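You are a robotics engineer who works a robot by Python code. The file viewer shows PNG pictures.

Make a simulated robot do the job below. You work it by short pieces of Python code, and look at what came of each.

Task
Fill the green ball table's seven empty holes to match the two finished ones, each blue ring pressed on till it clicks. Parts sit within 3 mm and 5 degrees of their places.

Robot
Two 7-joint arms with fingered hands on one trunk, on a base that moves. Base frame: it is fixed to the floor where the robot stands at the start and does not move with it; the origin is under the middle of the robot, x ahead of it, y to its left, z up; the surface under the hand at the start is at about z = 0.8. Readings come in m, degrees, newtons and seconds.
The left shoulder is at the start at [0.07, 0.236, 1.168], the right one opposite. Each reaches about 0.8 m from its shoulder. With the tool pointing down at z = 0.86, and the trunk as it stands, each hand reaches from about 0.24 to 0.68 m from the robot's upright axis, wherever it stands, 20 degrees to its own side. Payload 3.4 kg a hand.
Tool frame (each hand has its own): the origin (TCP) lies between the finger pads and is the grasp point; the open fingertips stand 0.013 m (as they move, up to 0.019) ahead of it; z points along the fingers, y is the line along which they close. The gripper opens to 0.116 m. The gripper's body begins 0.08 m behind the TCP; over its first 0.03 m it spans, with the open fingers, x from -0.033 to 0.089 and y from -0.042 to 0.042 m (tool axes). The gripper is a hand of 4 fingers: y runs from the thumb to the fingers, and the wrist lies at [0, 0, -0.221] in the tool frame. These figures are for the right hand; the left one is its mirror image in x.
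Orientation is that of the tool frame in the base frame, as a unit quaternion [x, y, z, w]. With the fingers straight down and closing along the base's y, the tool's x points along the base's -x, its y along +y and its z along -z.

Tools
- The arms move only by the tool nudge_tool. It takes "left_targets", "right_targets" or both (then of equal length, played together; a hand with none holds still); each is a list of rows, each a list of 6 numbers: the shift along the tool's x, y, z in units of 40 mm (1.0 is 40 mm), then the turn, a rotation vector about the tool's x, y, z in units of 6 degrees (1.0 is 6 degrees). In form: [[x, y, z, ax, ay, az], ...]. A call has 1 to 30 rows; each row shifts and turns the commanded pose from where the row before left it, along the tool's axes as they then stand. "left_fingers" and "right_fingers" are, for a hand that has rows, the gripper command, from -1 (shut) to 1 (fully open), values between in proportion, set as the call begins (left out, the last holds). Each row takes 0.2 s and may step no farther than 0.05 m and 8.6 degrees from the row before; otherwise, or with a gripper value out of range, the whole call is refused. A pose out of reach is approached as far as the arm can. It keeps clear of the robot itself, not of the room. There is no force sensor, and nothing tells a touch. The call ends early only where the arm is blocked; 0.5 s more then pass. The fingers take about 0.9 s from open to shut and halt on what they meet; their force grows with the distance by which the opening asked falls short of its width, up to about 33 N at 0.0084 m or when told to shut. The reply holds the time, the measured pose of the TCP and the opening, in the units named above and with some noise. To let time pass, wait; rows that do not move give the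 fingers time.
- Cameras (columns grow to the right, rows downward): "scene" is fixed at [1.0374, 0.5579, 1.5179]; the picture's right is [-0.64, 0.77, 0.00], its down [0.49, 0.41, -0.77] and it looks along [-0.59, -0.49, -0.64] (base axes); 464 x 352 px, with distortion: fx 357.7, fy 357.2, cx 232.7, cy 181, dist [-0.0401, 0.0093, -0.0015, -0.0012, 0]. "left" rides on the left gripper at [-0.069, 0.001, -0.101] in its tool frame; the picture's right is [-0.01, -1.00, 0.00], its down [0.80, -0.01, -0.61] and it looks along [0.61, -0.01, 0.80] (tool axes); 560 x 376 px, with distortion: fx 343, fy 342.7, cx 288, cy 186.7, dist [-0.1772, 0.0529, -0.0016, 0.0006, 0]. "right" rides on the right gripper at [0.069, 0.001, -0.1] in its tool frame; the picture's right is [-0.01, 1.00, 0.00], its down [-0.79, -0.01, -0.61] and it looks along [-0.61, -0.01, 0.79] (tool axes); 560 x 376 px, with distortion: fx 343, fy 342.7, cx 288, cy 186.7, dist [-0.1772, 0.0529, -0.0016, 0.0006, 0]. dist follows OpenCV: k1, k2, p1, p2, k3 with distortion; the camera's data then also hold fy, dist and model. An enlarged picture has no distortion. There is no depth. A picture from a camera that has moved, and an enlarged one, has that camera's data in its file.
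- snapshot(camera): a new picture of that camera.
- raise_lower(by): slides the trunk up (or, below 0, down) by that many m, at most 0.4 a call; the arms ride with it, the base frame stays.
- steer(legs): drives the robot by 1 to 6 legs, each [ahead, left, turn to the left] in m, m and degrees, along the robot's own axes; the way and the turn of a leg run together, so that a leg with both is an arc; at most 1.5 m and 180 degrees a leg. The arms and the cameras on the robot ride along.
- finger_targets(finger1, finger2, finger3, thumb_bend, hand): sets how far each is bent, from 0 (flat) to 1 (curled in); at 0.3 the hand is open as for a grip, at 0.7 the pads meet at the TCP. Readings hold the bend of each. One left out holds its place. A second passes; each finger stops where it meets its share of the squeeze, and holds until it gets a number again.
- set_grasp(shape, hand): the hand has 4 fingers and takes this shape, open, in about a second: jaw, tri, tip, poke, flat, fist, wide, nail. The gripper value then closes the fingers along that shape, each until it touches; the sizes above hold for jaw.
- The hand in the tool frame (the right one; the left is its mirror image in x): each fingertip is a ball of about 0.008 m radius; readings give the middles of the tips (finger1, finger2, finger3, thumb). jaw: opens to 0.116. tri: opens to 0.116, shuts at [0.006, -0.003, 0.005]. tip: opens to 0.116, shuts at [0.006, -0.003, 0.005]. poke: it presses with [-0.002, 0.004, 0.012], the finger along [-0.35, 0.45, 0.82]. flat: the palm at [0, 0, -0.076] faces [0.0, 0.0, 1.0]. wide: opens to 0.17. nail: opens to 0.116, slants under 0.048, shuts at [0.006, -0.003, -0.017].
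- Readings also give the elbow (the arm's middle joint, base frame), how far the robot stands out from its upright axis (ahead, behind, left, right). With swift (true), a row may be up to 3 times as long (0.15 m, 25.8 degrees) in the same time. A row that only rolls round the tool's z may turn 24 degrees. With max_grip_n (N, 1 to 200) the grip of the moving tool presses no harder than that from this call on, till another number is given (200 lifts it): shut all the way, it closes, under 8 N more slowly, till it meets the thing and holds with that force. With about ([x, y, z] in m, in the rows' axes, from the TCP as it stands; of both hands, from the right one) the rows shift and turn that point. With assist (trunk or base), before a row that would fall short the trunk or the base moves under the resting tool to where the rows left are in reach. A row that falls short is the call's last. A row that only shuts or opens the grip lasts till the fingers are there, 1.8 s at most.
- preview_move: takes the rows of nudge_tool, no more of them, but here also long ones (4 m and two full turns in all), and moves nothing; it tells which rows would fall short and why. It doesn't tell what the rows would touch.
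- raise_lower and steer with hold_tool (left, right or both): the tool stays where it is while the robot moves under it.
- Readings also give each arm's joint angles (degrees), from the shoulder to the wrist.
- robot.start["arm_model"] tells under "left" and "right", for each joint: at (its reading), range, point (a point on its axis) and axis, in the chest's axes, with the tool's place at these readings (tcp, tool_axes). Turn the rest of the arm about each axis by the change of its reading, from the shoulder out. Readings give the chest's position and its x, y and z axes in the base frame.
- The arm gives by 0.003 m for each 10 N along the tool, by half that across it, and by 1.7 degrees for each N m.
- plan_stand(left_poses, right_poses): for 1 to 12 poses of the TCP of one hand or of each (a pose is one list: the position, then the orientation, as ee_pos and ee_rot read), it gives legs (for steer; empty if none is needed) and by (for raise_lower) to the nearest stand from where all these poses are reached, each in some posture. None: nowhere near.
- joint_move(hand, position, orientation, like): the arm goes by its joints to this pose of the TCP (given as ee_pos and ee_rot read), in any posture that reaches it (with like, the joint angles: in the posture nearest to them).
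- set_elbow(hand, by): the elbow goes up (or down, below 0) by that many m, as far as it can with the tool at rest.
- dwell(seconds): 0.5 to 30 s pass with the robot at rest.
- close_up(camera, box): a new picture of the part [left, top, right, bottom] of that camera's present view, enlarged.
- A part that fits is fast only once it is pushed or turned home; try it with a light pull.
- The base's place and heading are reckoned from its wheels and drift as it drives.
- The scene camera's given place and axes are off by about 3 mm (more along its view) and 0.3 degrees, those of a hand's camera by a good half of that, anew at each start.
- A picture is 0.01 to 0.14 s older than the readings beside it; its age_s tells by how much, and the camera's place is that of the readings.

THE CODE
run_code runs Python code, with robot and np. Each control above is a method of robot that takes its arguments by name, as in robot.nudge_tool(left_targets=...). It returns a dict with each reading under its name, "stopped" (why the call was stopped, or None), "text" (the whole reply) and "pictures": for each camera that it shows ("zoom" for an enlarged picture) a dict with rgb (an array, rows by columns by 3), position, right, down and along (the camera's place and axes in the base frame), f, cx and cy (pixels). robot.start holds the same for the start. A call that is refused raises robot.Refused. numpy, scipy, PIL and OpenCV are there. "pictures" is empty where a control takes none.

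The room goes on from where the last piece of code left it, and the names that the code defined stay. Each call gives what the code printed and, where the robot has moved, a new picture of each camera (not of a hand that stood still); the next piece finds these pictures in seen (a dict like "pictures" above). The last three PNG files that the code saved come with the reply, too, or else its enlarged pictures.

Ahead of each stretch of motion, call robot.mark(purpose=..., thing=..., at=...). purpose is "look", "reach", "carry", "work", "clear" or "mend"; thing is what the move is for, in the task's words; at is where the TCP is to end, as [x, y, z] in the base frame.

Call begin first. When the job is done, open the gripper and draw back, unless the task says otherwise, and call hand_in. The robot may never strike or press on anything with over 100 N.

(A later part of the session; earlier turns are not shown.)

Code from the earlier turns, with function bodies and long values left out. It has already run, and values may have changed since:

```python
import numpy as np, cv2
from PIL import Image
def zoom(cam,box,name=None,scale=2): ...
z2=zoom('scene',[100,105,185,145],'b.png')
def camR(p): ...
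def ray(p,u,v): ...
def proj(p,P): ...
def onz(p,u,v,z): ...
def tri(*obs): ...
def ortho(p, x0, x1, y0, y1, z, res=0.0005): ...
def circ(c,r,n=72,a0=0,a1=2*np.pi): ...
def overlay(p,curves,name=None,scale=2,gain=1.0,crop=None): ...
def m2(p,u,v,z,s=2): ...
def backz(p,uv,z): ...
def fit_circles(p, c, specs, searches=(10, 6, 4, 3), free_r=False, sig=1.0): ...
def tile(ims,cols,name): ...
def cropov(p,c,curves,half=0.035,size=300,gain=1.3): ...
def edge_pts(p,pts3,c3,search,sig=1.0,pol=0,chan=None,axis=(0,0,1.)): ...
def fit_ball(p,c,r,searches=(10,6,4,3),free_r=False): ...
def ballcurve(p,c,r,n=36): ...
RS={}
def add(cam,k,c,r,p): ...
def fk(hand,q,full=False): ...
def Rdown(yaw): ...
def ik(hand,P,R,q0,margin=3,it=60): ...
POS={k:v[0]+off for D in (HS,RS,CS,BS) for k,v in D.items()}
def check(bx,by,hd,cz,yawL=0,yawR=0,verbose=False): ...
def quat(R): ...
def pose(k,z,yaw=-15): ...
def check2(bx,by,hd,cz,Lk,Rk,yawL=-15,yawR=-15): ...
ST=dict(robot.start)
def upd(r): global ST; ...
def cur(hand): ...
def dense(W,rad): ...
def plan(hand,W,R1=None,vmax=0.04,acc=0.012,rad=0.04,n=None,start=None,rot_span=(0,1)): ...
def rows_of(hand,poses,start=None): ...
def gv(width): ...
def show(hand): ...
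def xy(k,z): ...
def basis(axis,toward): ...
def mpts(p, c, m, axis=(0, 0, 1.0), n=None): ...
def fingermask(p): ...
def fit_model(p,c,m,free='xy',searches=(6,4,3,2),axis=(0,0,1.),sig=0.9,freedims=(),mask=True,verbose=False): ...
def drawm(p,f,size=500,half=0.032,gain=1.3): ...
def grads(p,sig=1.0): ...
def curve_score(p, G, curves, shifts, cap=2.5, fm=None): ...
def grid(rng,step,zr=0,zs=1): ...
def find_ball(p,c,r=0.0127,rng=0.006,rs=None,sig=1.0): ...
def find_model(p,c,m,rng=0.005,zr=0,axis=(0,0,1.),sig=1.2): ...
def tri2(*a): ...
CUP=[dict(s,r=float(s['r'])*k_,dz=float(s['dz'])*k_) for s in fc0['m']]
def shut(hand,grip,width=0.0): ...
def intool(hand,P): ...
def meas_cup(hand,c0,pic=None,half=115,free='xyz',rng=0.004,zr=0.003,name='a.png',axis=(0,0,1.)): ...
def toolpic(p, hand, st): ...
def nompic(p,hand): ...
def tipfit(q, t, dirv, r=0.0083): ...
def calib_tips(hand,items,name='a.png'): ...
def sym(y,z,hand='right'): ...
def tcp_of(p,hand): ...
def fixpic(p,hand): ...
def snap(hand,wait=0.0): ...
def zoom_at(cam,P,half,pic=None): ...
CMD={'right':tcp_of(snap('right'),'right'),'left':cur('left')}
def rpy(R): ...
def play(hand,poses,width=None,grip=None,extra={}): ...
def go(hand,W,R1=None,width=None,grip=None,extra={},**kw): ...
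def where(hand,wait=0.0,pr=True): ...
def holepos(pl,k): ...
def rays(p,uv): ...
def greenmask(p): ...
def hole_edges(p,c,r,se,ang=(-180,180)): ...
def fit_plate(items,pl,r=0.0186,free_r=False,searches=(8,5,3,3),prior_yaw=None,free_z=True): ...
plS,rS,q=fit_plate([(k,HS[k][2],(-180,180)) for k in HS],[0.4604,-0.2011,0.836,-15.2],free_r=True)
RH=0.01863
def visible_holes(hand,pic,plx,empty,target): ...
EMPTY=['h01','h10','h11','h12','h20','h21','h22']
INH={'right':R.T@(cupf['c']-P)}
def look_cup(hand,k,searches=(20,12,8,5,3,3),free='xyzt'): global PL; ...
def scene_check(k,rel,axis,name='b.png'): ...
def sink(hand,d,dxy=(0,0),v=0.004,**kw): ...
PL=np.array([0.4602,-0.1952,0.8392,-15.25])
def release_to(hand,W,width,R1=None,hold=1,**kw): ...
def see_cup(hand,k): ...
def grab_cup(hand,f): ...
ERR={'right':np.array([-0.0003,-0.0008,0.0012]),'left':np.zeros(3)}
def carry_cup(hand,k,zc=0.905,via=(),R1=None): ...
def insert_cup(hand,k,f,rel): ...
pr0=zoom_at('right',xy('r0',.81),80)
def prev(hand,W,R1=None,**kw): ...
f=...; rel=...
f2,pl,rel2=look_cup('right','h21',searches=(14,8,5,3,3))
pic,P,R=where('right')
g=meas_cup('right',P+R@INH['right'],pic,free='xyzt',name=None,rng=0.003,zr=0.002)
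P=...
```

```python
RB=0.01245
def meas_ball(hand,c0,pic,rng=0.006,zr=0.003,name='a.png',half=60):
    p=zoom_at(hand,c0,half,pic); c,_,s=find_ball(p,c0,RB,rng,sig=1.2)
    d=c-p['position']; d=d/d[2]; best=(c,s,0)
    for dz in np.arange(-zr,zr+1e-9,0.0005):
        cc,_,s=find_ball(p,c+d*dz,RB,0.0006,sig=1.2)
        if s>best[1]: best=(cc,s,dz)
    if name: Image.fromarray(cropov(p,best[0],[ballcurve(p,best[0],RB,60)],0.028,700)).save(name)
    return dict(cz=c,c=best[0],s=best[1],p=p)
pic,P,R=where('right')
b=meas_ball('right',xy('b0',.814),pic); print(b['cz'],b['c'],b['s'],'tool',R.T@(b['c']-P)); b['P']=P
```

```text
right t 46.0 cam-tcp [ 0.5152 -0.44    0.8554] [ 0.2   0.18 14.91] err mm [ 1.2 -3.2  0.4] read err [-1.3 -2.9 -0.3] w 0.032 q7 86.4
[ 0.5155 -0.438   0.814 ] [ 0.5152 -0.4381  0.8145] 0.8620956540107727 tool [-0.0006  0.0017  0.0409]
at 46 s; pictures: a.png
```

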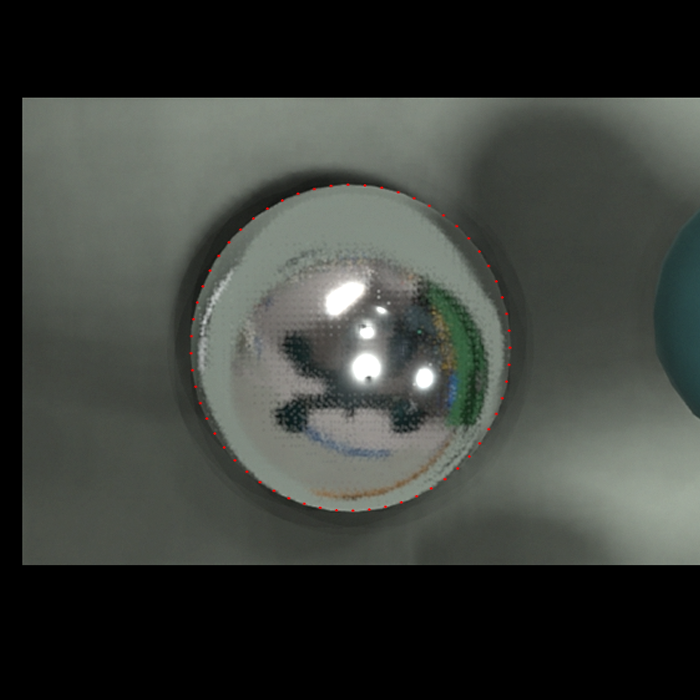

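```python
print('plate corner',m2(z2,135,652,0.8383))
BT={'right':np.array([0.019,0,0.004]),'left':np.array([-0.019,0,0.004])}
def down_to_ball(hand,b,width=0.038):
    R=CMD[hand][1]; P=CMD[hand][0]; c=(b['c']+b['cz'])/2
    T=P+(c-R@BT[hand]-b['P'])
    go(hand,[np.r_[T[:2],min(P[2],T[2]+0.022)],T],width=width,acc=0.007,rad=0.012)
    pic,P,R=where(hand)
    b2=meas_ball(hand,P+R@BT[hand],pic,rng=0.004,zr=0.002,half=85); b2['P']=P; b2['t']=R.T@(b2['c']-P)
    print('ball tool',(b2['t']*1000).round(1),round(b2['s'],2),'world',b2['c'],ST[hand+'_fingertips']); return b2
b2=down_to_ball('right',b,0.04)
```

```text
plate corner [ 0.548  -0.3604  0.8383]
right t 47.8 cam-tcp [ 0.5309 -0.4318  0.8183] [ 0.23  0.22 14.93] err mm [-1.6 -1.9  0.5] read err [-1.1 -1.3 -0.9] w 0.0396 q7 84.5
ball tool [19.4 -0.7  4. ] 0.8 world [ 0.5123 -0.4375  0.8144] [[0.0193, 0.0269, 0.0044], [-0.0187, 0.0277, 0.0045], [-0.019, -0.028, 0.0047], [0.019, -0.0288, 0.0047]]
at 48 s; pictures: scene, right, a.png
```

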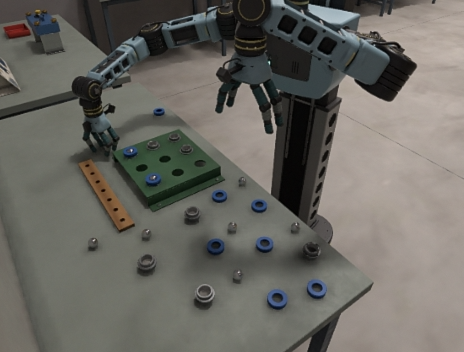

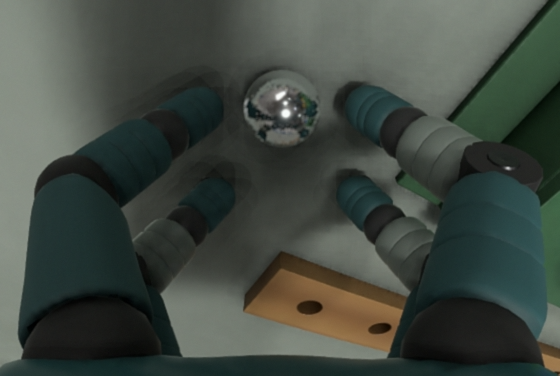

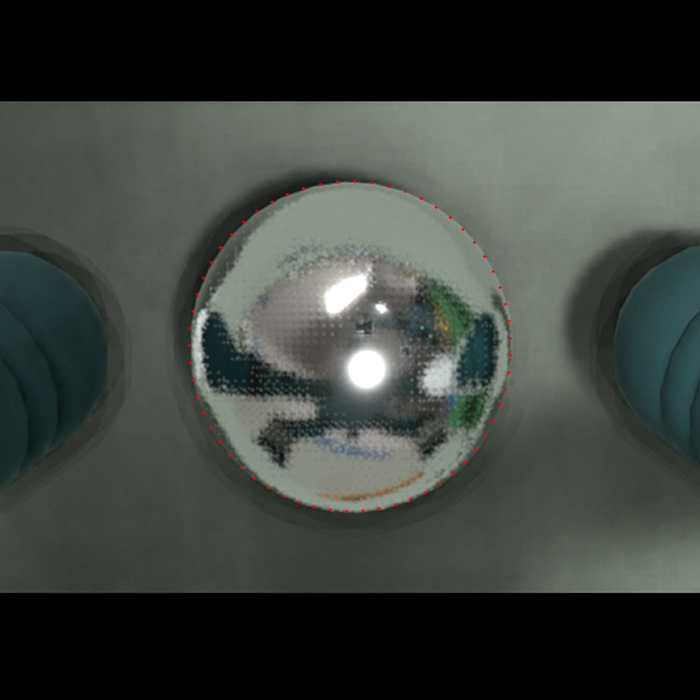

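```python
def held_ball(hand,name='a.png'):
    pic,P,R=where(hand)
    b=meas_ball(hand,P+R@BT[hand],pic,rng=0.005,zr=0.003,half=85,name=name); b['P']=P;b['R']=R; b['t']=R.T@(b['c']-P); b['pic']=pic
    print('ball tool',(b['t']*1000).round(1),round(b['s'],2),ST[hand+'_fingertips']); return b
shut('right',7); b3=held_ball('right')
```

```text
right t 49.3 cam-tcp [ 0.5306 -0.4315  0.8183] [ 0.26  0.22 14.95] err mm [-1.8 -1.6  0.5] read err [-1.4 -1.1 -1. ] w 0.0174 q7 84.5
ball tool [18.4  0.3  4. ] 0.73 [[0.0187, 0.0202, 0.0031], [-0.0192, 0.0066, 0.0043], [-0.0187, -0.0101, 0.005], [0.0194, -0.0201, 0.0036]]
at 49 s; pictures: scene, right, a.png
```

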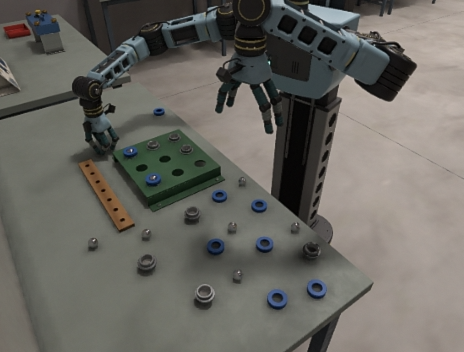

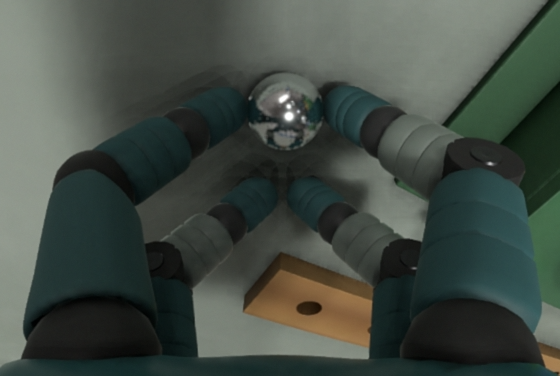

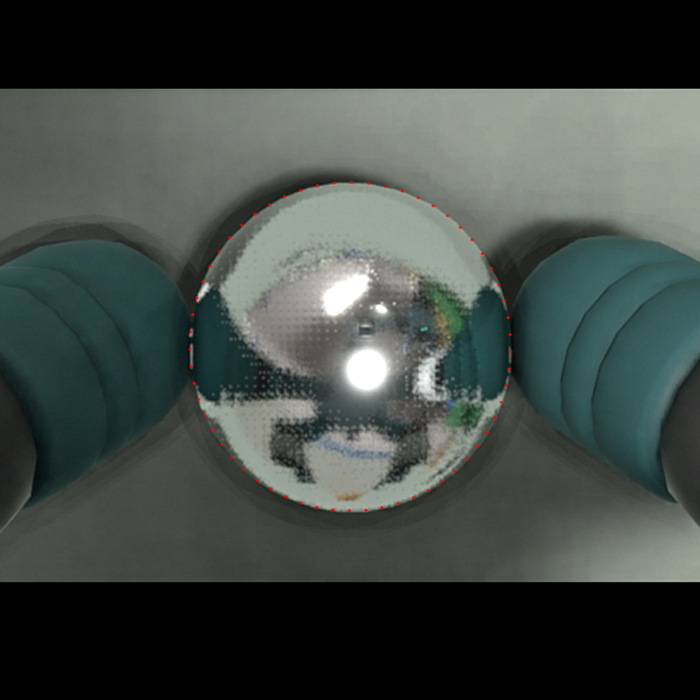

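```python
ZC=PL[2]+0.0128
robot.mark(purpose='carry',thing='steel ball',at=(holepos(PL,'h12')+[0.018,0.005,0.026]).tolist())
sink('right',-0.012,v=0.005); b4=held_ball('right')
def look_ball_cup(hand,k):
    b=held_ball(hand,None); c0=holepos(PL,k)+[0,0,.0128]
    f=meas_cup(hand,c0,b['pic'],half=100,rng=0.005,zr=0.002,name=None)
    im=cropov(f['p'],f['c'],[a for a,_ in mpts(f['p'],f['c'],[dict(s,n=48) for s in CUP])]+[ballcurve(f['p'],b['c'],RB)],0.04,700)
    Image.fromarray(im).save('a.png')
    rel=b['c']-f['c']; print('cup',f['c'],f['q'],'vs plate',((f['c']-c0)*1000).round(1),'ball-cup mm',(rel*1000).round(1)); return b,f,rel
def carry_ball(hand,k,bt,zc=0.893,via=(),R1=None):
    R=CMD[hand][1] if R1 is None else R1; P=CMD[hand][0]
    T=holepos(PL,k)+[0,0,0.0128+0.024]-R@bt-ERR[hand]
    go(hand,[np.r_[P[:2],zc]]+list(via)+[np.r_[T[:2],zc],T],R1,rad=0.03,vmax=0.03,acc=0.007)
    return look_ball_cup(hand,k)
if np.linalg.norm(b4['t']-b3['t'])<0.0015:
    bb,fcup,rel=carry_ball('right','h12',b4['t'])
```

```text
right t 50.5 cam-tcp [ 0.5328 -0.4328  0.8287] [ 0.14  0.19 14.88] err mm [ 0.3 -2.9 -1.1] read err [-0.7 -1.9 -1. ] w 0.014 q7 84.7
ball tool [18.4  0.1  4. ] 0.66 [[0.0187, 0.0175, 0.0044], [-0.018, 0.0049, 0.0034], [-0.0184, -0.0063, 0.0048], [0.0189, -0.0183, 0.004]]
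right t 53.6 cam-tcp [ 0.4554 -0.273   0.8785] [ 0.1   0.18 15.01] err mm [-0.6 -1.3 -0.2] read err [-1.9 -2.  -0.1] w 0.014 q7 119.7
ball tool [18.   0.1  4.5] 0.6 [[0.0187, 0.0175, 0.0044], [-0.018, 0.0049, 0.0034], [-0.0184, -0.0063, 0.0048], [0.0189, -0.0183, 0.004]]
cup [ 0.4374 -0.2769  0.8525] (0.032, 278, 297) vs plate [-0.5  0.3  0.5] ball-cup mm [ 0.5 -0.8 21.6]
at 54 s; pictures: scene, right, a.png
```

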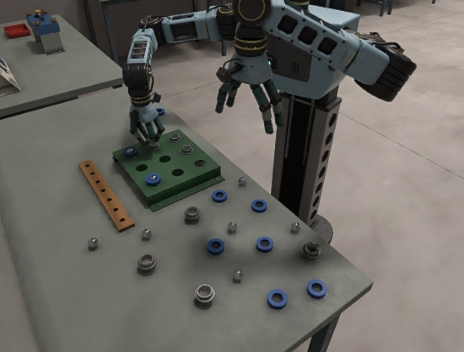

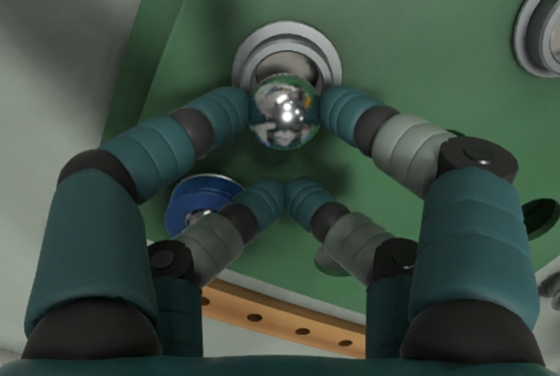

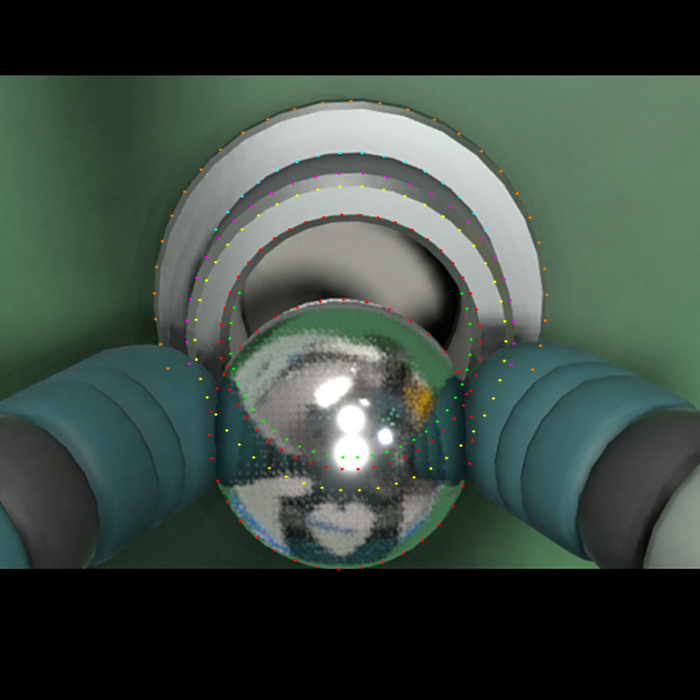

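```python
def drop_ball(hand,rel):
    P=CMD[hand][0]; T=P-np.r_[rel[:2],rel[2]-0.0085]
    go(hand,[np.r_[T[:2],T[2]+0.006],T],vmax=0.005,acc=0.003,rad=0.003)
drop_ball('right',rel)
shut('right',7,0.036)
pic,P,R=where('right')
p=zoom_at('right',fcup['c'],100,pic); Image.fromarray(p['rgb']).save('a.png')
cb,_,s=find_ball(p,fcup['c']-[0,0,.006],RB,0.004); print(cb-fcup['c'],s)
```

```text
right t 55.7 cam-tcp [ 0.4556 -0.2729  0.8664] [ 0.21  0.19 14.96] err mm [ 0.2 -1.9  0.7] read err [-0.6 -0.5  0.1] w 0.0367 q7 119.8
[ 0.0008 -0.0013 -0.006 ] 0.7705556154251099
at 56 s; pictures: scene, right, a.png
```

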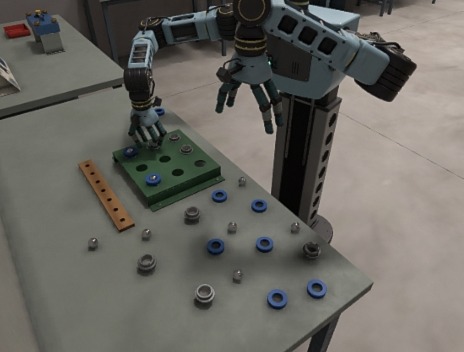

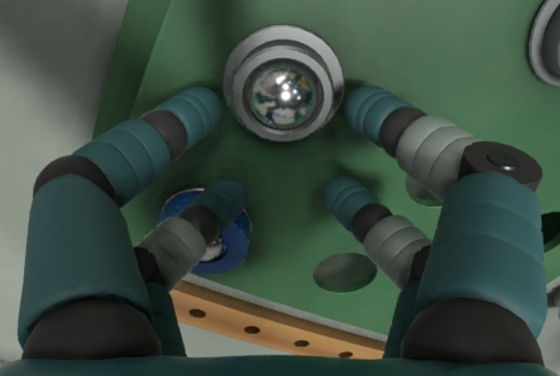

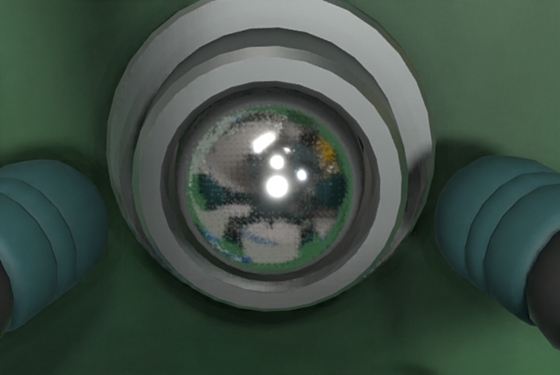

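```python
RING=[dict(r=.0215,dz=0),dict(r=.0124,dz=0)]
c=find_model(pr0,xy('r0',.8135),RING,0.006,0.002); g=fit_model(pr0,c,RING,free='xy',freedims=[(0,'r'),(1,'r')]); print(g['c'],g['m'],g['q']); POS['r0']=g['c']
robot.mark(purpose='reach',thing='blue ring',at=xy('r0',.817).tolist())
P=CMD['right'][0]
go('right',[np.r_[P[:2],.888],xy('r0',.88)],rad=0.02,vmax=0.04,acc=0.01)
r=upd(robot.set_grasp(shape='jaw',hand='right'))
go('right',[xy('r0',.846)],width=0.046,acc=0.007)
pic,P,R=where('right'); pr=zoom_at('right',xy('r0',.811),90,pic)
Image.fromarray(cv2.resize(np.clip(pr['rgb']*1.5,0,255).astype(np.uint8),None,fx=2,fy=2,interpolation=cv2.INTER_CUBIC)).save('a.png')
```

```text
[ 0.2277 -0.4911  0.8115] [{'r': np.float64(0.022099533661044043), 'dz': 0}, {'r': np.float64(0.012231590758630234), 'dz': 0}] (0.034, 155, 160)
right t 61.5 cam-tcp [ 0.2254 -0.4921  0.8438] [ 0.19  0.21 14.8 ] err mm [-2.3 -1.  -2.2] read err [-1.8  0.2 -1.6] w 0.0429 q7 79.5
at 61 s; pictures: scene, right, a.png
```

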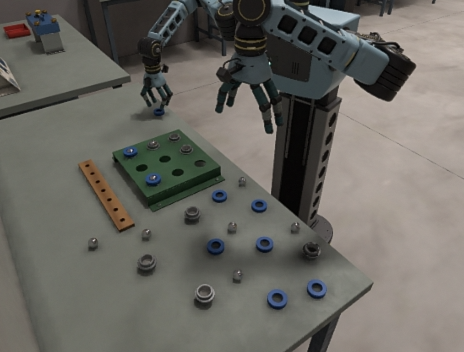

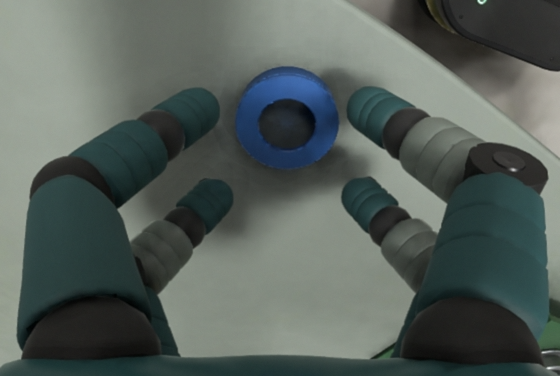

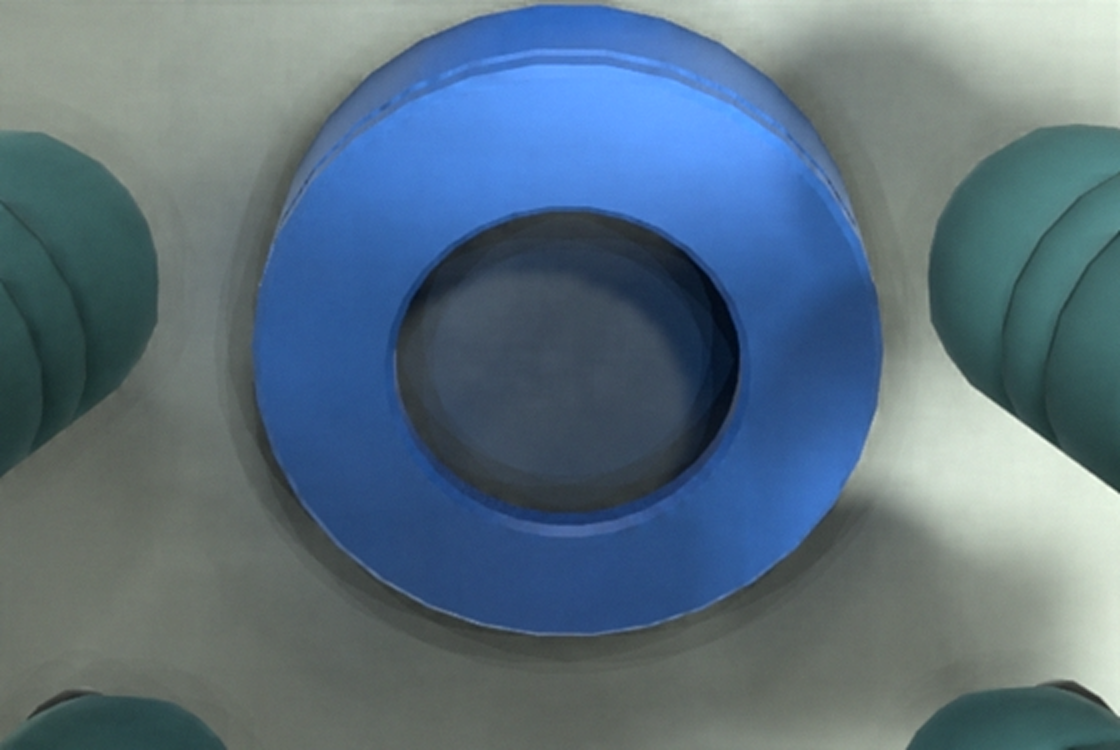

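```python
BC=(-1,0,1)
RING=[dict(r=.0221,dz=-.0006,ang=(80,280),pol=-1,chan=BC),dict(r=.0221,dz=-.0118,ang=(-65,65),pol=-1,chan=BC),dict(r=.0122,dz=-.0007,ang=(-80,80),pol=1,chan=BC),dict(r=.0122,dz=-.002,ang=(100,260),pol=1,chan=BC),dict(r=.0215,dz=0,ang=(-50,50))]
c=find_model(pr,xy('r0',.8125),RING,0.006,0.003); g=fit_model(pr,c,RING,free='xyz',searches=(4,3,2)); print(g['c'],g['q'])
g=fit_model(pr,g['c'],RING,free='xyz',searches=(4,3,2),freedims=[(1,'dz'),(2,'r'),(2,'dz'),(3,'dz'),(4,'r')]); print(g['c'],g['q']); 
for s in g['m']: print(s)
Image.fromarray(drawm(pr,g,900,0.03,1.5)).save('a.png'); gr=g
print('tool',R.T@(g['c']-P))
# the finished units, seen by the scene camera, with the same model
ims=[]
for k in ('fA','fB'):
    p=RS[k][2]; c0=holepos(plS,k)+[0,0,.015]
    M=[g['m'][0],g['m'][2],g['m'][4]]
    c=find_model(p,c0,M,0.003); h=fit_model(p,c,M,searches=(2,2),mask=False); print(k,((h['c']-c0)*1000).round(2),h['q'])
    ims.append(cropov(p,c0,[a for a,_ in mpts(p,c0,[dict(s,n=40) for s in g['m']])]+[circ(holepos(plS,k)+[0,0,.002],.0228,40)],.03,600))
tile(ims,2,'b.png')
```

```text
[ 0.2262 -0.4911  0.8125] (0.062, 186, 189)
[ 0.2262 -0.4911  0.8125] (0.022, 184, 187)
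{'r': 0.0221, 'dz': -0.0006, 'ang': (80, 280), 'pol': -1, 'chan': (-1, 0, 1)}
{'r': 0.0221, 'dz': np.float64(-0.012174277262833016), 'ang': (-65, 65), 'pol': -1, 'chan': (-1, 0, 1)}
{'r': np.float64(0.012175106512466833), 'dz': np.float64(-0.0006082089858984298), 'ang': (-80, 80), 'pol': 1, 'chan': (-1, 0, 1)}
{'r': 0.0122, 'dz': np.float64(-0.002234910699017788), 'ang': (100, 260), 'pol': 1, 'chan': (-1, 0, 1)}
{'r': np.float64(0.02141363319373005), 'dz': 0, 'ang': (-50, 50)}
tool [-0.0011  0.0007  0.0312]
fA [-1.58 -2.63  0.  ] (0.138, 72, 113)
fB [-1.17 -1.78  0.  ] (0.086, 74, 113)
at 61 s; pictures: a.png, b.png
```

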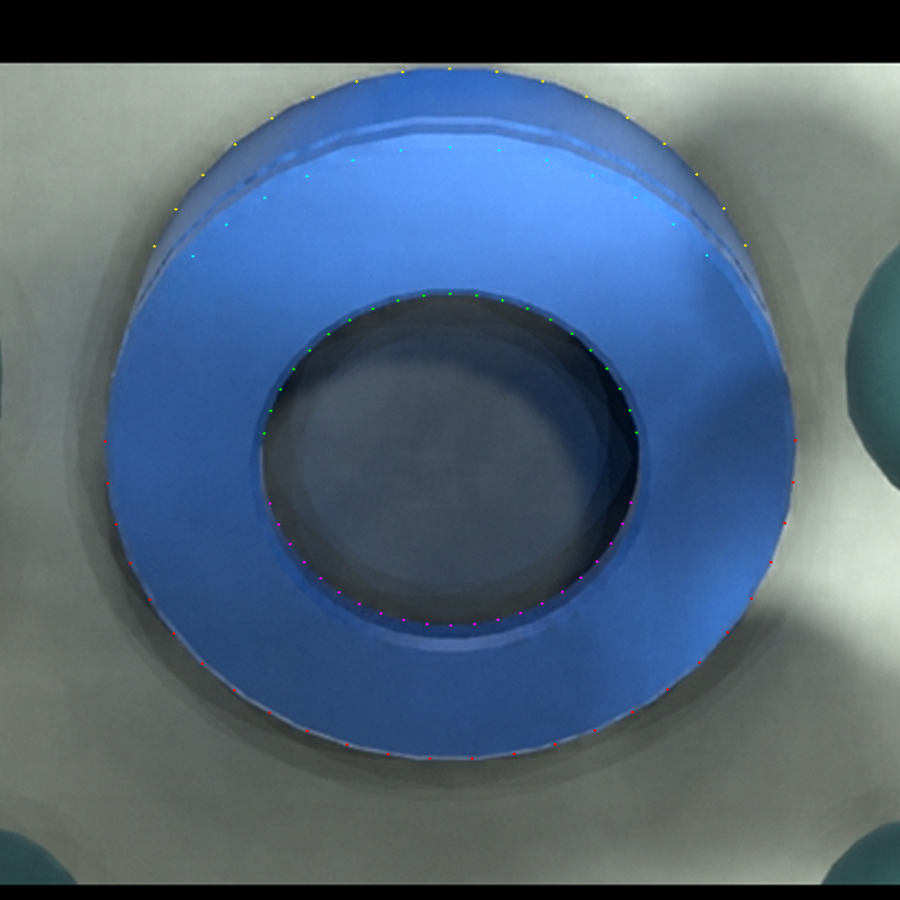

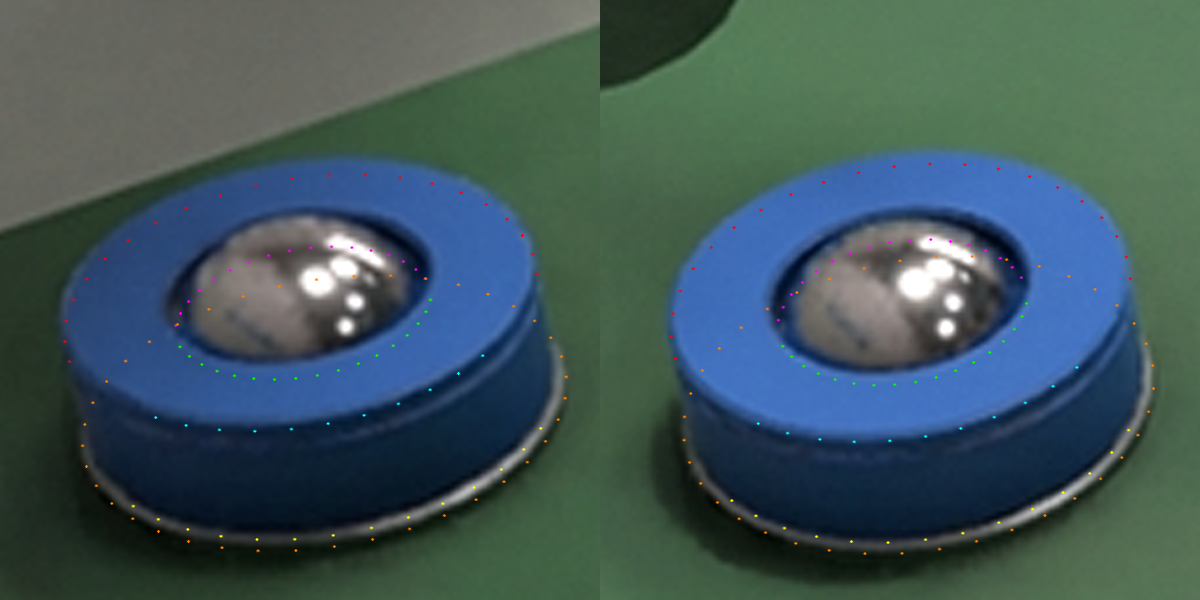

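```python
RING=[dict(s,r=float(s['r']),dz=float(s['dz'])) for s in gr['m'][:4]]+[dict(r=.0221,dz=-.0006,ang=(-60,60))]
def meas_ring(hand,c0,pic,half=110,free='xyz',rng=0.004,zr=0.003,name='a.png',M=None,axis=(0,0,1.)):
    M=M or RING
    p=zoom_at(hand,np.array(c0)-[0,0,.003],half,pic)
    c=find_model(p,c0,M,rng,zr,axis); f=fit_model(p,c,M,free='xyz',searches=(4,3,2),axis=axis)
    if 't' in free: f=fit_model(p,f['c'],M,free='xyzt',searches=(4,3,2,2),axis=axis)
    f['p']=p
    if name: Image.fromarray(drawm(p,f,700,0.04)).save(name)
    return f
def grab_ring(hand,c,Pm,grip=25):
    P=CMD[hand][0]; T=P+(c+[0,0,0.0022]-Pm)
    go(hand,[np.r_[T[:2],T[2]+0.014],T],width=0.044,acc=0.006,rad=0.01)
    shut(hand,grip)
    pic,P,R=where(hand)
    g=meas_ring(hand,P+R@[0,0,.0022],pic,free='xyzt',name='b.png'); INH[hand]=R.T@(g['c']-P)
    print('held: tool',(INH[hand]*1000).round(1),'tilt',np.degrees(g['axis'][:2]).round(2),g['q'],ST[hand+'_fingertips'])
    return np.linalg.norm(g['axis'][:2])<0.04 and g['q'][1]>100 and 0.02<ST[hand+'_grip_width']<0.034
ok=grab_ring('right',gr['c'],P); print(ok)
zs=zoom('scene',[125,80,195,133],'c.png')
```

```text
right t 64.4 cam-tcp [ 0.2281 -0.4911  0.8144] [ 0.21  0.11 14.91] err mm [-0.4 -1.  -2.6] read err [-2.  -1.1 -2. ] w 0.0244 q7 81.7
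held: tool [0.4 0.6 1.7] tilt [0.11 0.4 ] (0.043, 143, 147) [[0.0188, 0.0193, 0.004], [-0.019, 0.0195, 0.0036], [-0.0192, -0.0175, 0.0043], [0.0199, -0.017, 0.0036]]
True
at 64 s; pictures: scene, right, b.png, c.png
```

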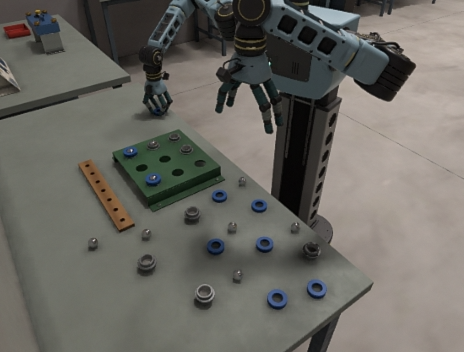

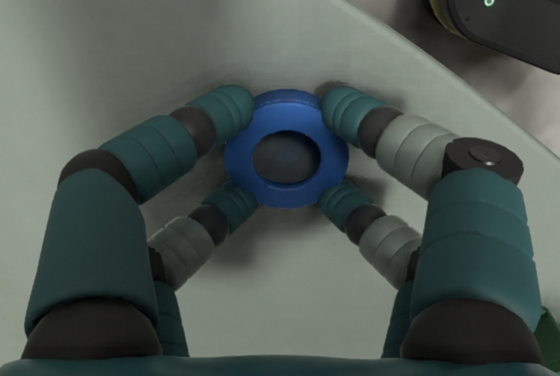

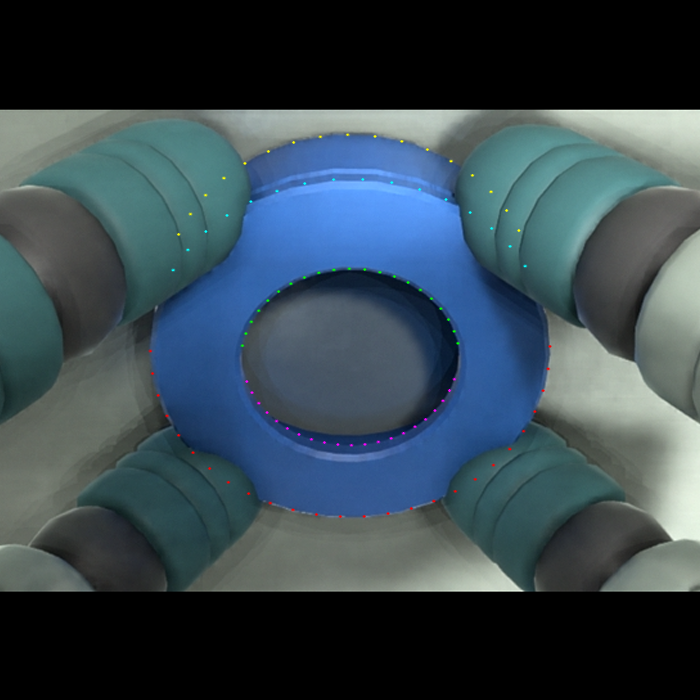

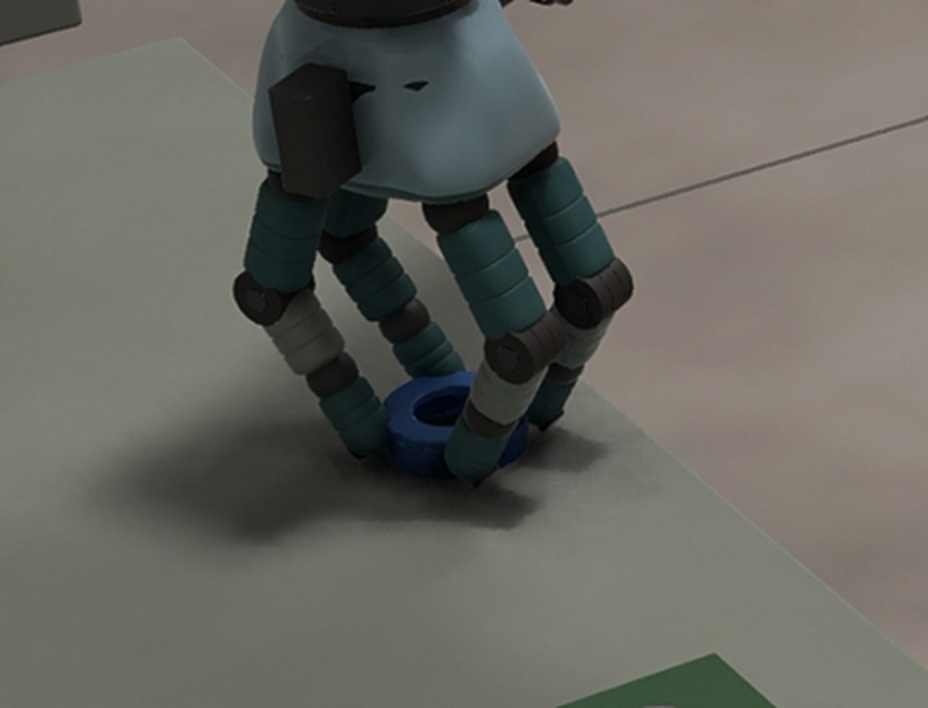

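```python
CUPOFF={'h12':np.array([-0.0003,0,0])}
def carry_ring(hand,k,zc=0.893,via=(),R1=None,h=0.018):
    R=CMD[hand][1] if R1 is None else R1; P=CMD[hand][0]
    T=holepos(PL,k)+CUPOFF.get(k,0)+[0,0,0.0128+h]-R@INH[hand]-ERR[hand]
    robot.mark(purpose='carry',thing='blue ring',at=(T-[0,0,.012]).tolist())
    go(hand,[np.r_[P[:2],zc]]+list(via)+[np.r_[T[:2],zc],T],R1,rad=0.025,vmax=0.035,acc=0.008)
ERR['right']=np.array([-0.0005,-0.0012,0.0003])
carry_ring('right','h12',zc=0.897)
pic,P,R=where('right')
RH_M=[RING[i] for i in (0,1,2,4)]
g=meas_ring('right',P+R@INH['right'],pic,free='xyzt',name='b.png',M=RH_M); print('ring tool',R.T@(g['c']-P)*1000,np.degrees(g['axis'][:2]),g['q'])
items=visible_holes('right',pic,PL,EMPTY,None); pl,_,q=fit_plate(items,PL,RH,searches=(20,12,8,5,3,3)); print(pl,q); print('ring-hole',(g['c']-holepos(pl,'h12'))*1000)
pz=zoom_at('right',holepos(pl,'h12')+R@[0.018,0,-0.005],55,pic)
c0=holepos(pl,'h12')+[0,0,.0128]
overlay(pz,[a for a,_ in mpts(pz,c0,[dict(s,n=60) for s in CUP[3:]])],'a.png',gain=1.5)
zs=zoom('scene',[118,115,188,168],'c.png')
```

```text
right t 68.3 cam-tcp [ 0.4381 -0.2772  0.8727] [ 0.23  0.24 14.94] err mm [-0.5 -0.7  1.4] read err [-1.  -0.4  0.1] w 0.0236 q7 120.6
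ring tool [0.4192 0.3445 1.3445] [0.3985 0.5312] (0.047, 92, 92)
[  0.459   -0.1945   0.8402 -15.337 ] {'h01': (120, 120, -0.05), 'h10': (51, 51, 0.03), 'h11': (39, 37, 0.1)}
ring-hole [ 1.0678 -0.5311 31.136 ]
at 68 s; pictures: scene, right, b.png, a.png, c.png
```

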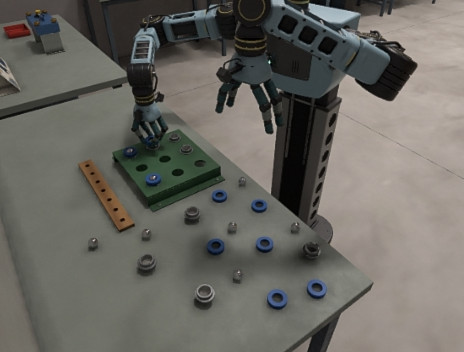

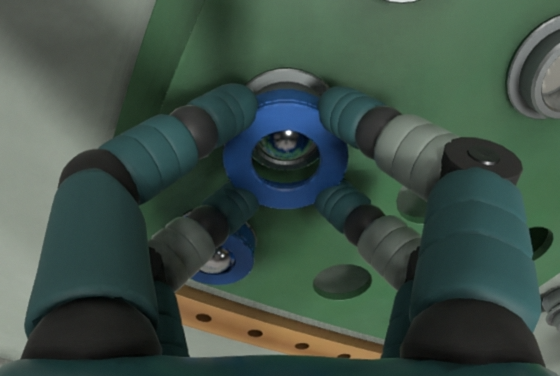

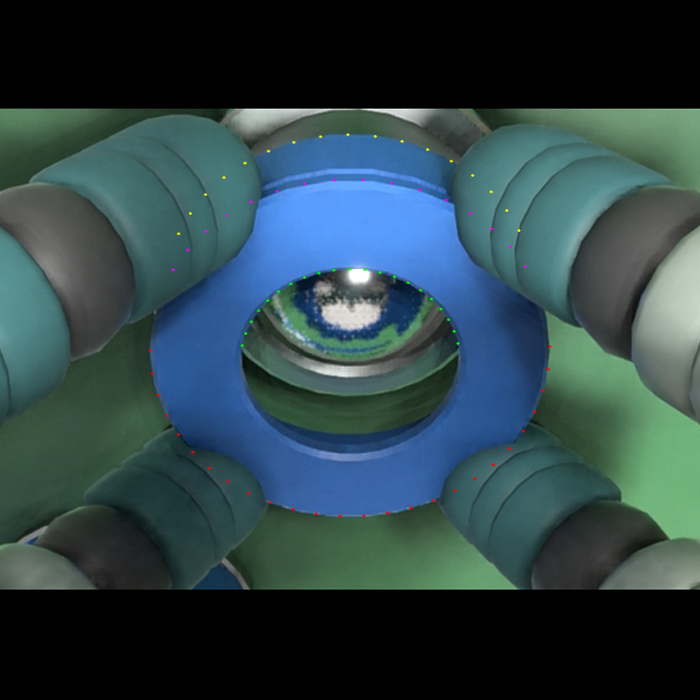

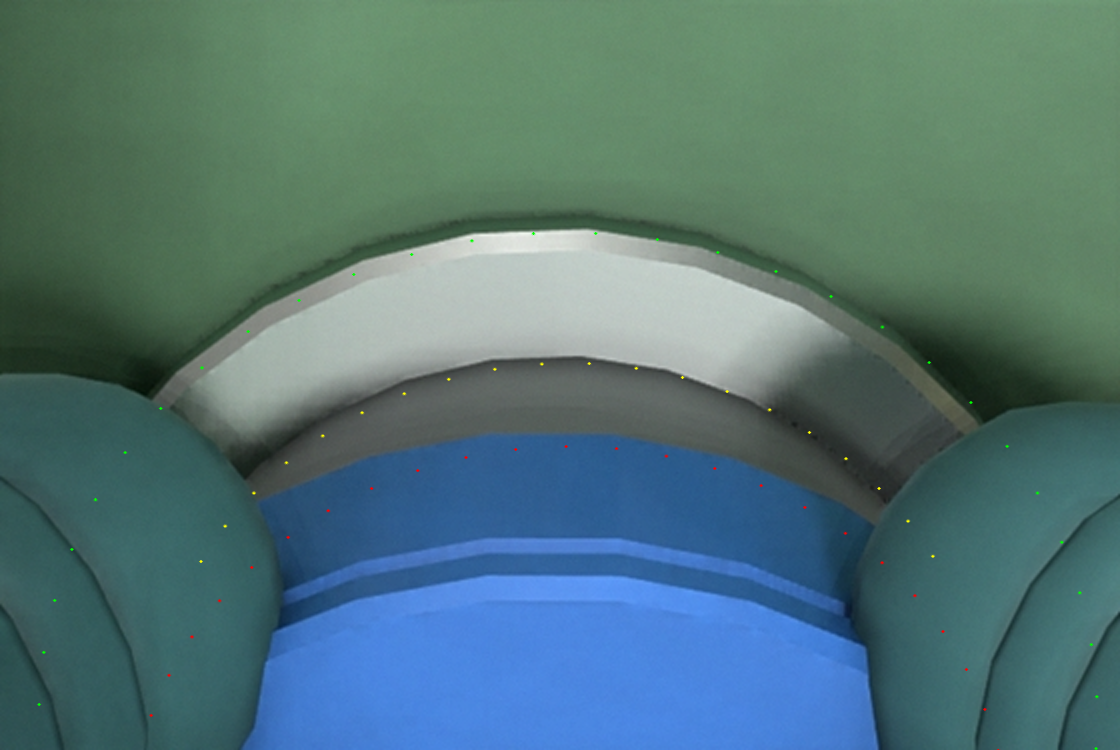

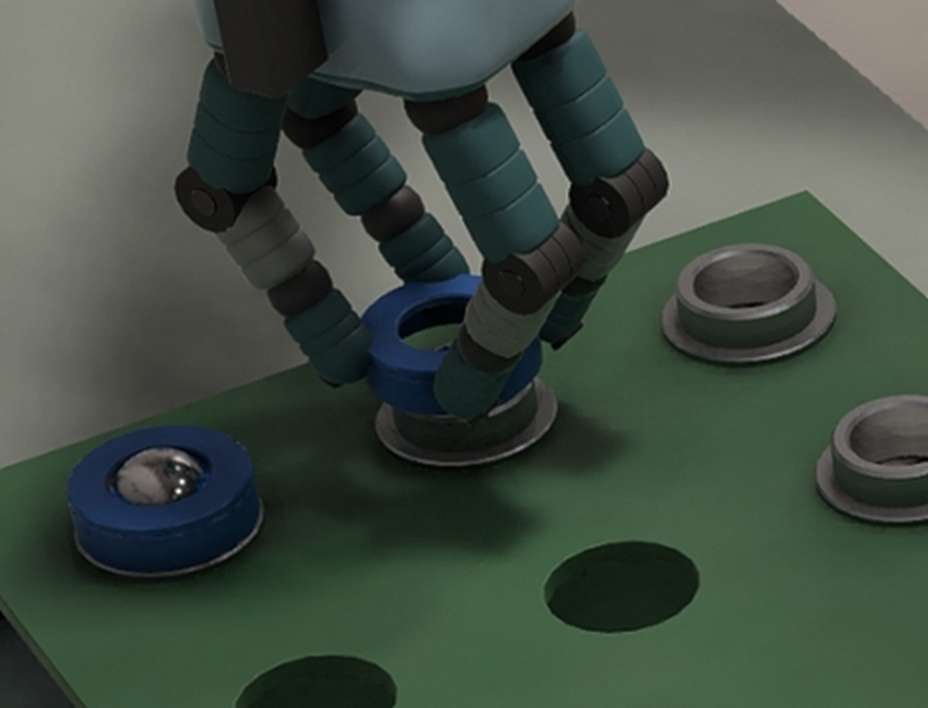

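```python
CUPV=[dict(CUP[5],ang=(-38,38),n=200),dict(CUP[4],ang=(-33,33),n=200),dict(CUP[0],ang=(148,212),n=200),dict(CUP[1],ang=(150,210),n=200),dict(CUP[2],ang=(148,212),n=200)]
def find_model2(p,c,m,rng,zr):
    c=np.array(c,float);G=grads(p,1.2);fm=fingermask(p); g=grid(rng,0.0002)
    d=c-p['position']; d=d/d[2]; g=np.vstack([g+d*z for z in np.arange(-zr,zr+1e-9,0.0005)])
    s=curve_score(p,G,[(a,b,np.array([0,0,1.])) for a,b in mpts(p,c,[dict(x,n=70) for x in m])],g,6,fm)
    return c+g[s.argmax()]
def look_ring(hand,k,name='a.png'):
    pic,P,R=where(hand)
    g=meas_ring(hand,P+R@INH[hand],pic,free='xyzt',name=None,M=RH_M,rng=0.003,zr=0.002); INH[hand]=R.T@(g['c']-P)
    c0=holepos(PL,k)+[0,0,.0125]
    p=zoom_at(hand,c0+R@[(0.004 if hand=='right' else -0.004),0,0],92,pic)
    c=find_model2(p,c0,CUPV,0.004,0.0025); f=fit_model(p,c,CUPV,free='xyz',searches=(3,2,2))
    rel=g['c']-f['c']
    print('ring tool',(INH[hand]*1000).round(1),'tilt',np.degrees(g['axis'][:2]).round(2),g['q'],'| cup vs plate',((f['c']-c0)*1000).round(1),f['q']); print('ring-cup mm',(rel*1000).round(2))
    Image.fromarray(cropov(p,f['c'],[a for a,_ in mpts(p,f['c'],[dict(s,n=70) for s in CUPV])]+[np.vstack([a for a,_ in mpts(p,g['c'],[dict(s,n=48) for s in RH_M],g['axis'])])],0.036,900)).save(name)
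    return g,f,rel
g,fcup,rel=look_ring('right','h12')
```

```text
right t 68.3 cam-tcp [ 0.4381 -0.2772  0.8727] [ 0.23  0.24 14.94] err mm [-0.5 -0.7  1.4] read err [-1.  -0.4  0.1] w 0.0236 q7 120.6
ring tool [0.4 0.4 1.3] tilt [0.37 0.56] (0.039, 96, 96) | cup vs plate [-1.3  0.1  1.2] (0.06, 149, 177)
ring-cup mm [ 1.04  0.13 18.5 ]
at 68 s; pictures: a.png
```

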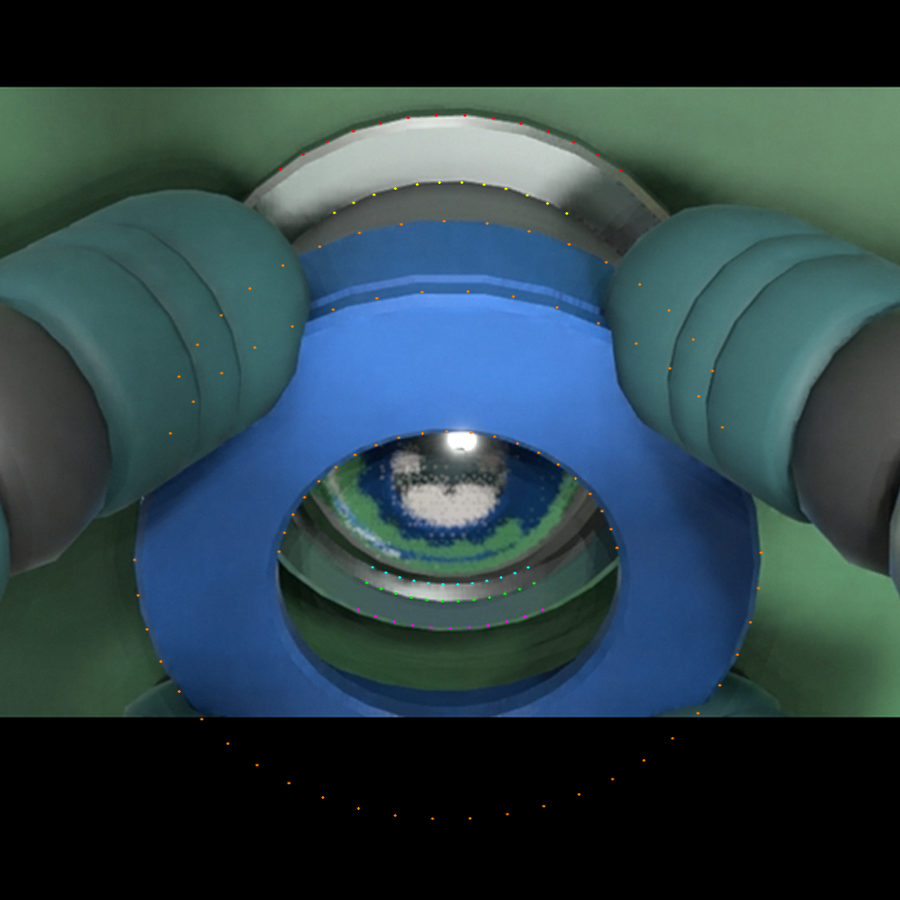

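```python
def ring_pose(hand,name='b.png'):
    pic,P,R=where(hand)
    g=meas_ring(hand,P+R@INH[hand],pic,free='xyzt',name=name,M=RH_M,rng=0.003,zr=0.004); g['t']=R.T@(g['c']-P); g['pic']=pic; g['P']=P
    print('ring tool',(g['t']*1000).round(1),'tilt',np.degrees(g['axis'][:2]).round(2),g['q'],ST[hand+'_fingertips']); return g
def start_ring(hand,rel,to=0.0095,bias=(0,0)):
    P,R=CMD[hand]; dxy=-rel[:2]+np.array(bias)
    A=P+np.r_[dxy,-(rel[2]-0.015)]; B=P+np.r_[dxy,-(rel[2]-to)]
    play(hand,[((P+A)/2+np.r_[dxy*0.35,0],R),(A,R),(A+(B-A)*0.45,R),(B,R)])
start_ring('right',rel,bias=(0.0003,0))
g=ring_pose('right')
def plate_rel(hand,g,k):
    items=visible_holes(hand,g['pic'],PL,EMPTY,None); pl,_,q=fit_plate(items,PL,RH,searches=(20,12,8,5,3,3)); print(pl,q); rel=g['c']-holepos(pl,k); print('ring-hole',(rel*1000).round(2)); return rel
rh=plate_rel('right',g,'h12')
zs=zoom('scene',[118,115,188,168],'c.png')
```

```text
right t 69.8 cam-tcp [ 0.4376 -0.2776  0.8627] [ 0.03  0.28 14.85] err mm [-0.3 -1.   0.3] read err [-0.6 -2.   0.5] w 0.0236 q7 120.6
ring tool [0.4 0.4 1.3] tilt [0.24 0.85] (0.028, 94, 94) [[0.0193, 0.0176, 0.0037], [-0.0189, 0.0181, 0.0034], [-0.0192, -0.0175, 0.0043], [0.0206, -0.0158, 0.0024]]
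[  0.4605  -0.1947   0.839  -15.2367] {'h01': (120, 120, -0.01), 'h10': (56, 55, -0.02), 'h11': (23, 19, -0.09)}
ring-hole [-1.1  -0.66 22.3 ]
at 70 s; pictures: scene, right, b.png, c.png
```

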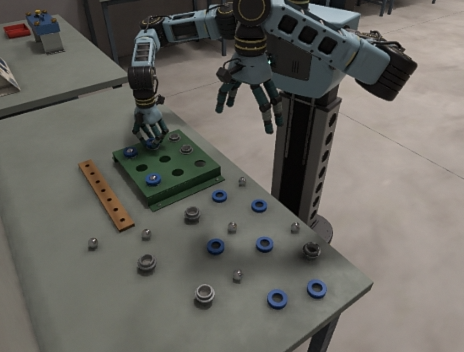

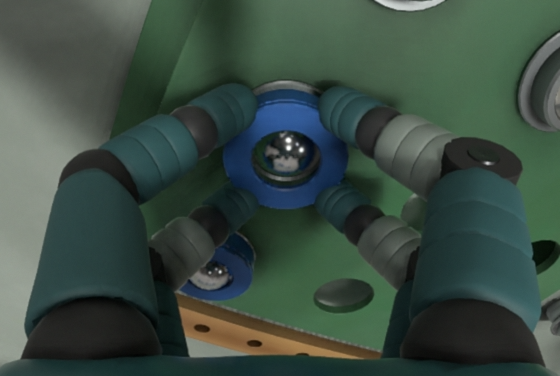

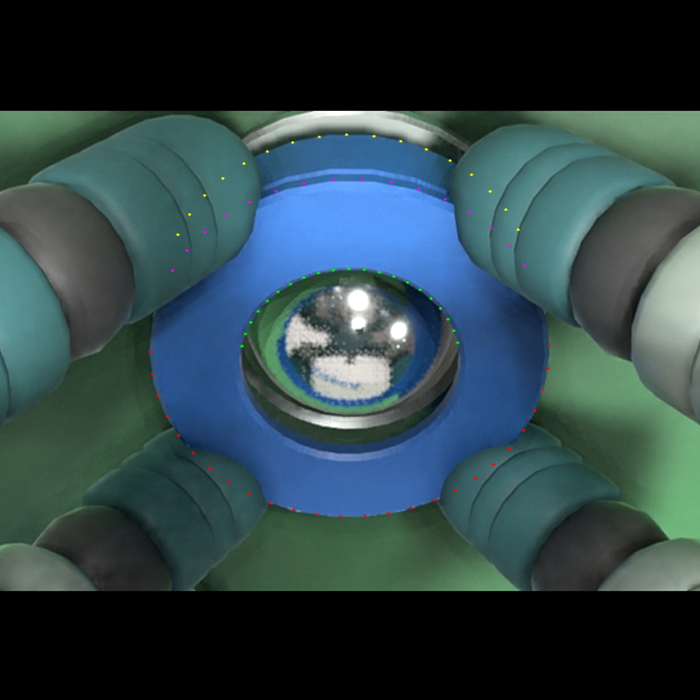

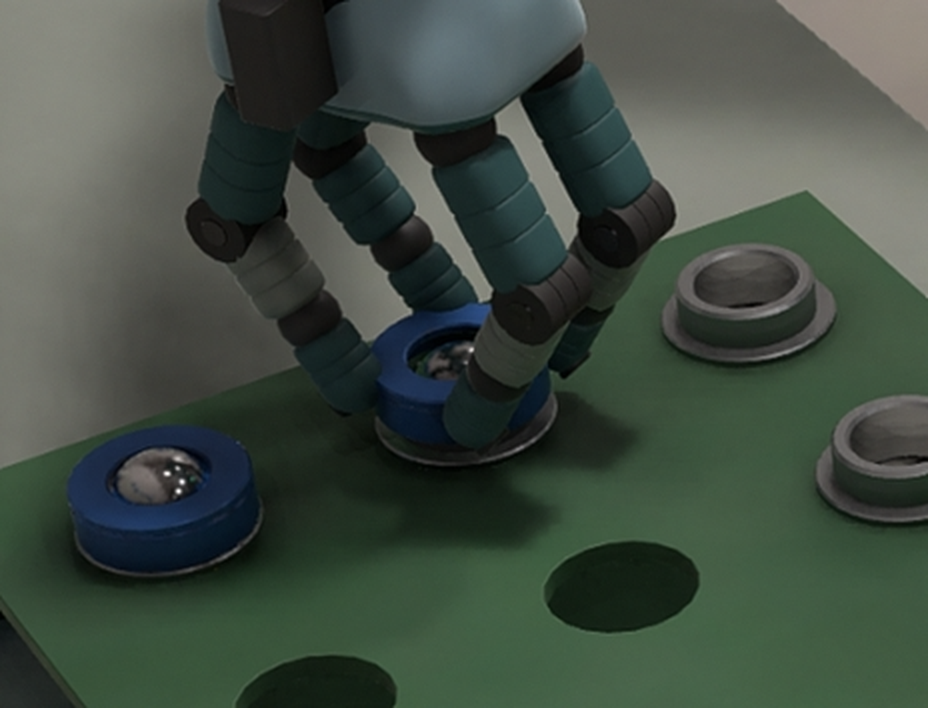

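```python
robot.mark(purpose='work',thing='blue ring',at=(CMD['right'][0]-[0,0,.007]).tolist())
zc0=CMD['right'][0][2]-rh[2]
sink('right',0.0075,v=0.003)
g=ring_pose('right'); rh=plate_rel('right',g,'h12'); print('commanded ring height',(CMD['right'][0][2]-zc0)*1000)
zs=zoom('scene',[118,115,188,168],'c.png')
```

```text
right t 71.3 cam-tcp [ 0.4367 -0.2783  0.857 ] [ 0.24  0.08 14.82] err mm [-1.2 -1.7  2.1] read err [-1.4 -0.2  2.9] w 0.0236 q7 120.4
ring tool [0.3 0.4 0.9] tilt [0.13 0.16] (0.054, 73, 79) [[0.0193, 0.0176, 0.0037], [-0.0189, 0.0181, 0.0034], [-0.0192, -0.0175, 0.0043], [0.0187, -0.0161, 0.0037]]
[  0.4595  -0.1952   0.8394 -15.5149] {'h01': (120, 119, -0.05), 'h10': (44, 44, -0.01), 'h11': (18, 14, 0.19)}
ring-hole [-0.5  -0.85 16.7 ]
commanded ring height 14.803535306922132
at 71 s; pictures: scene, right, b.png, c.png
```

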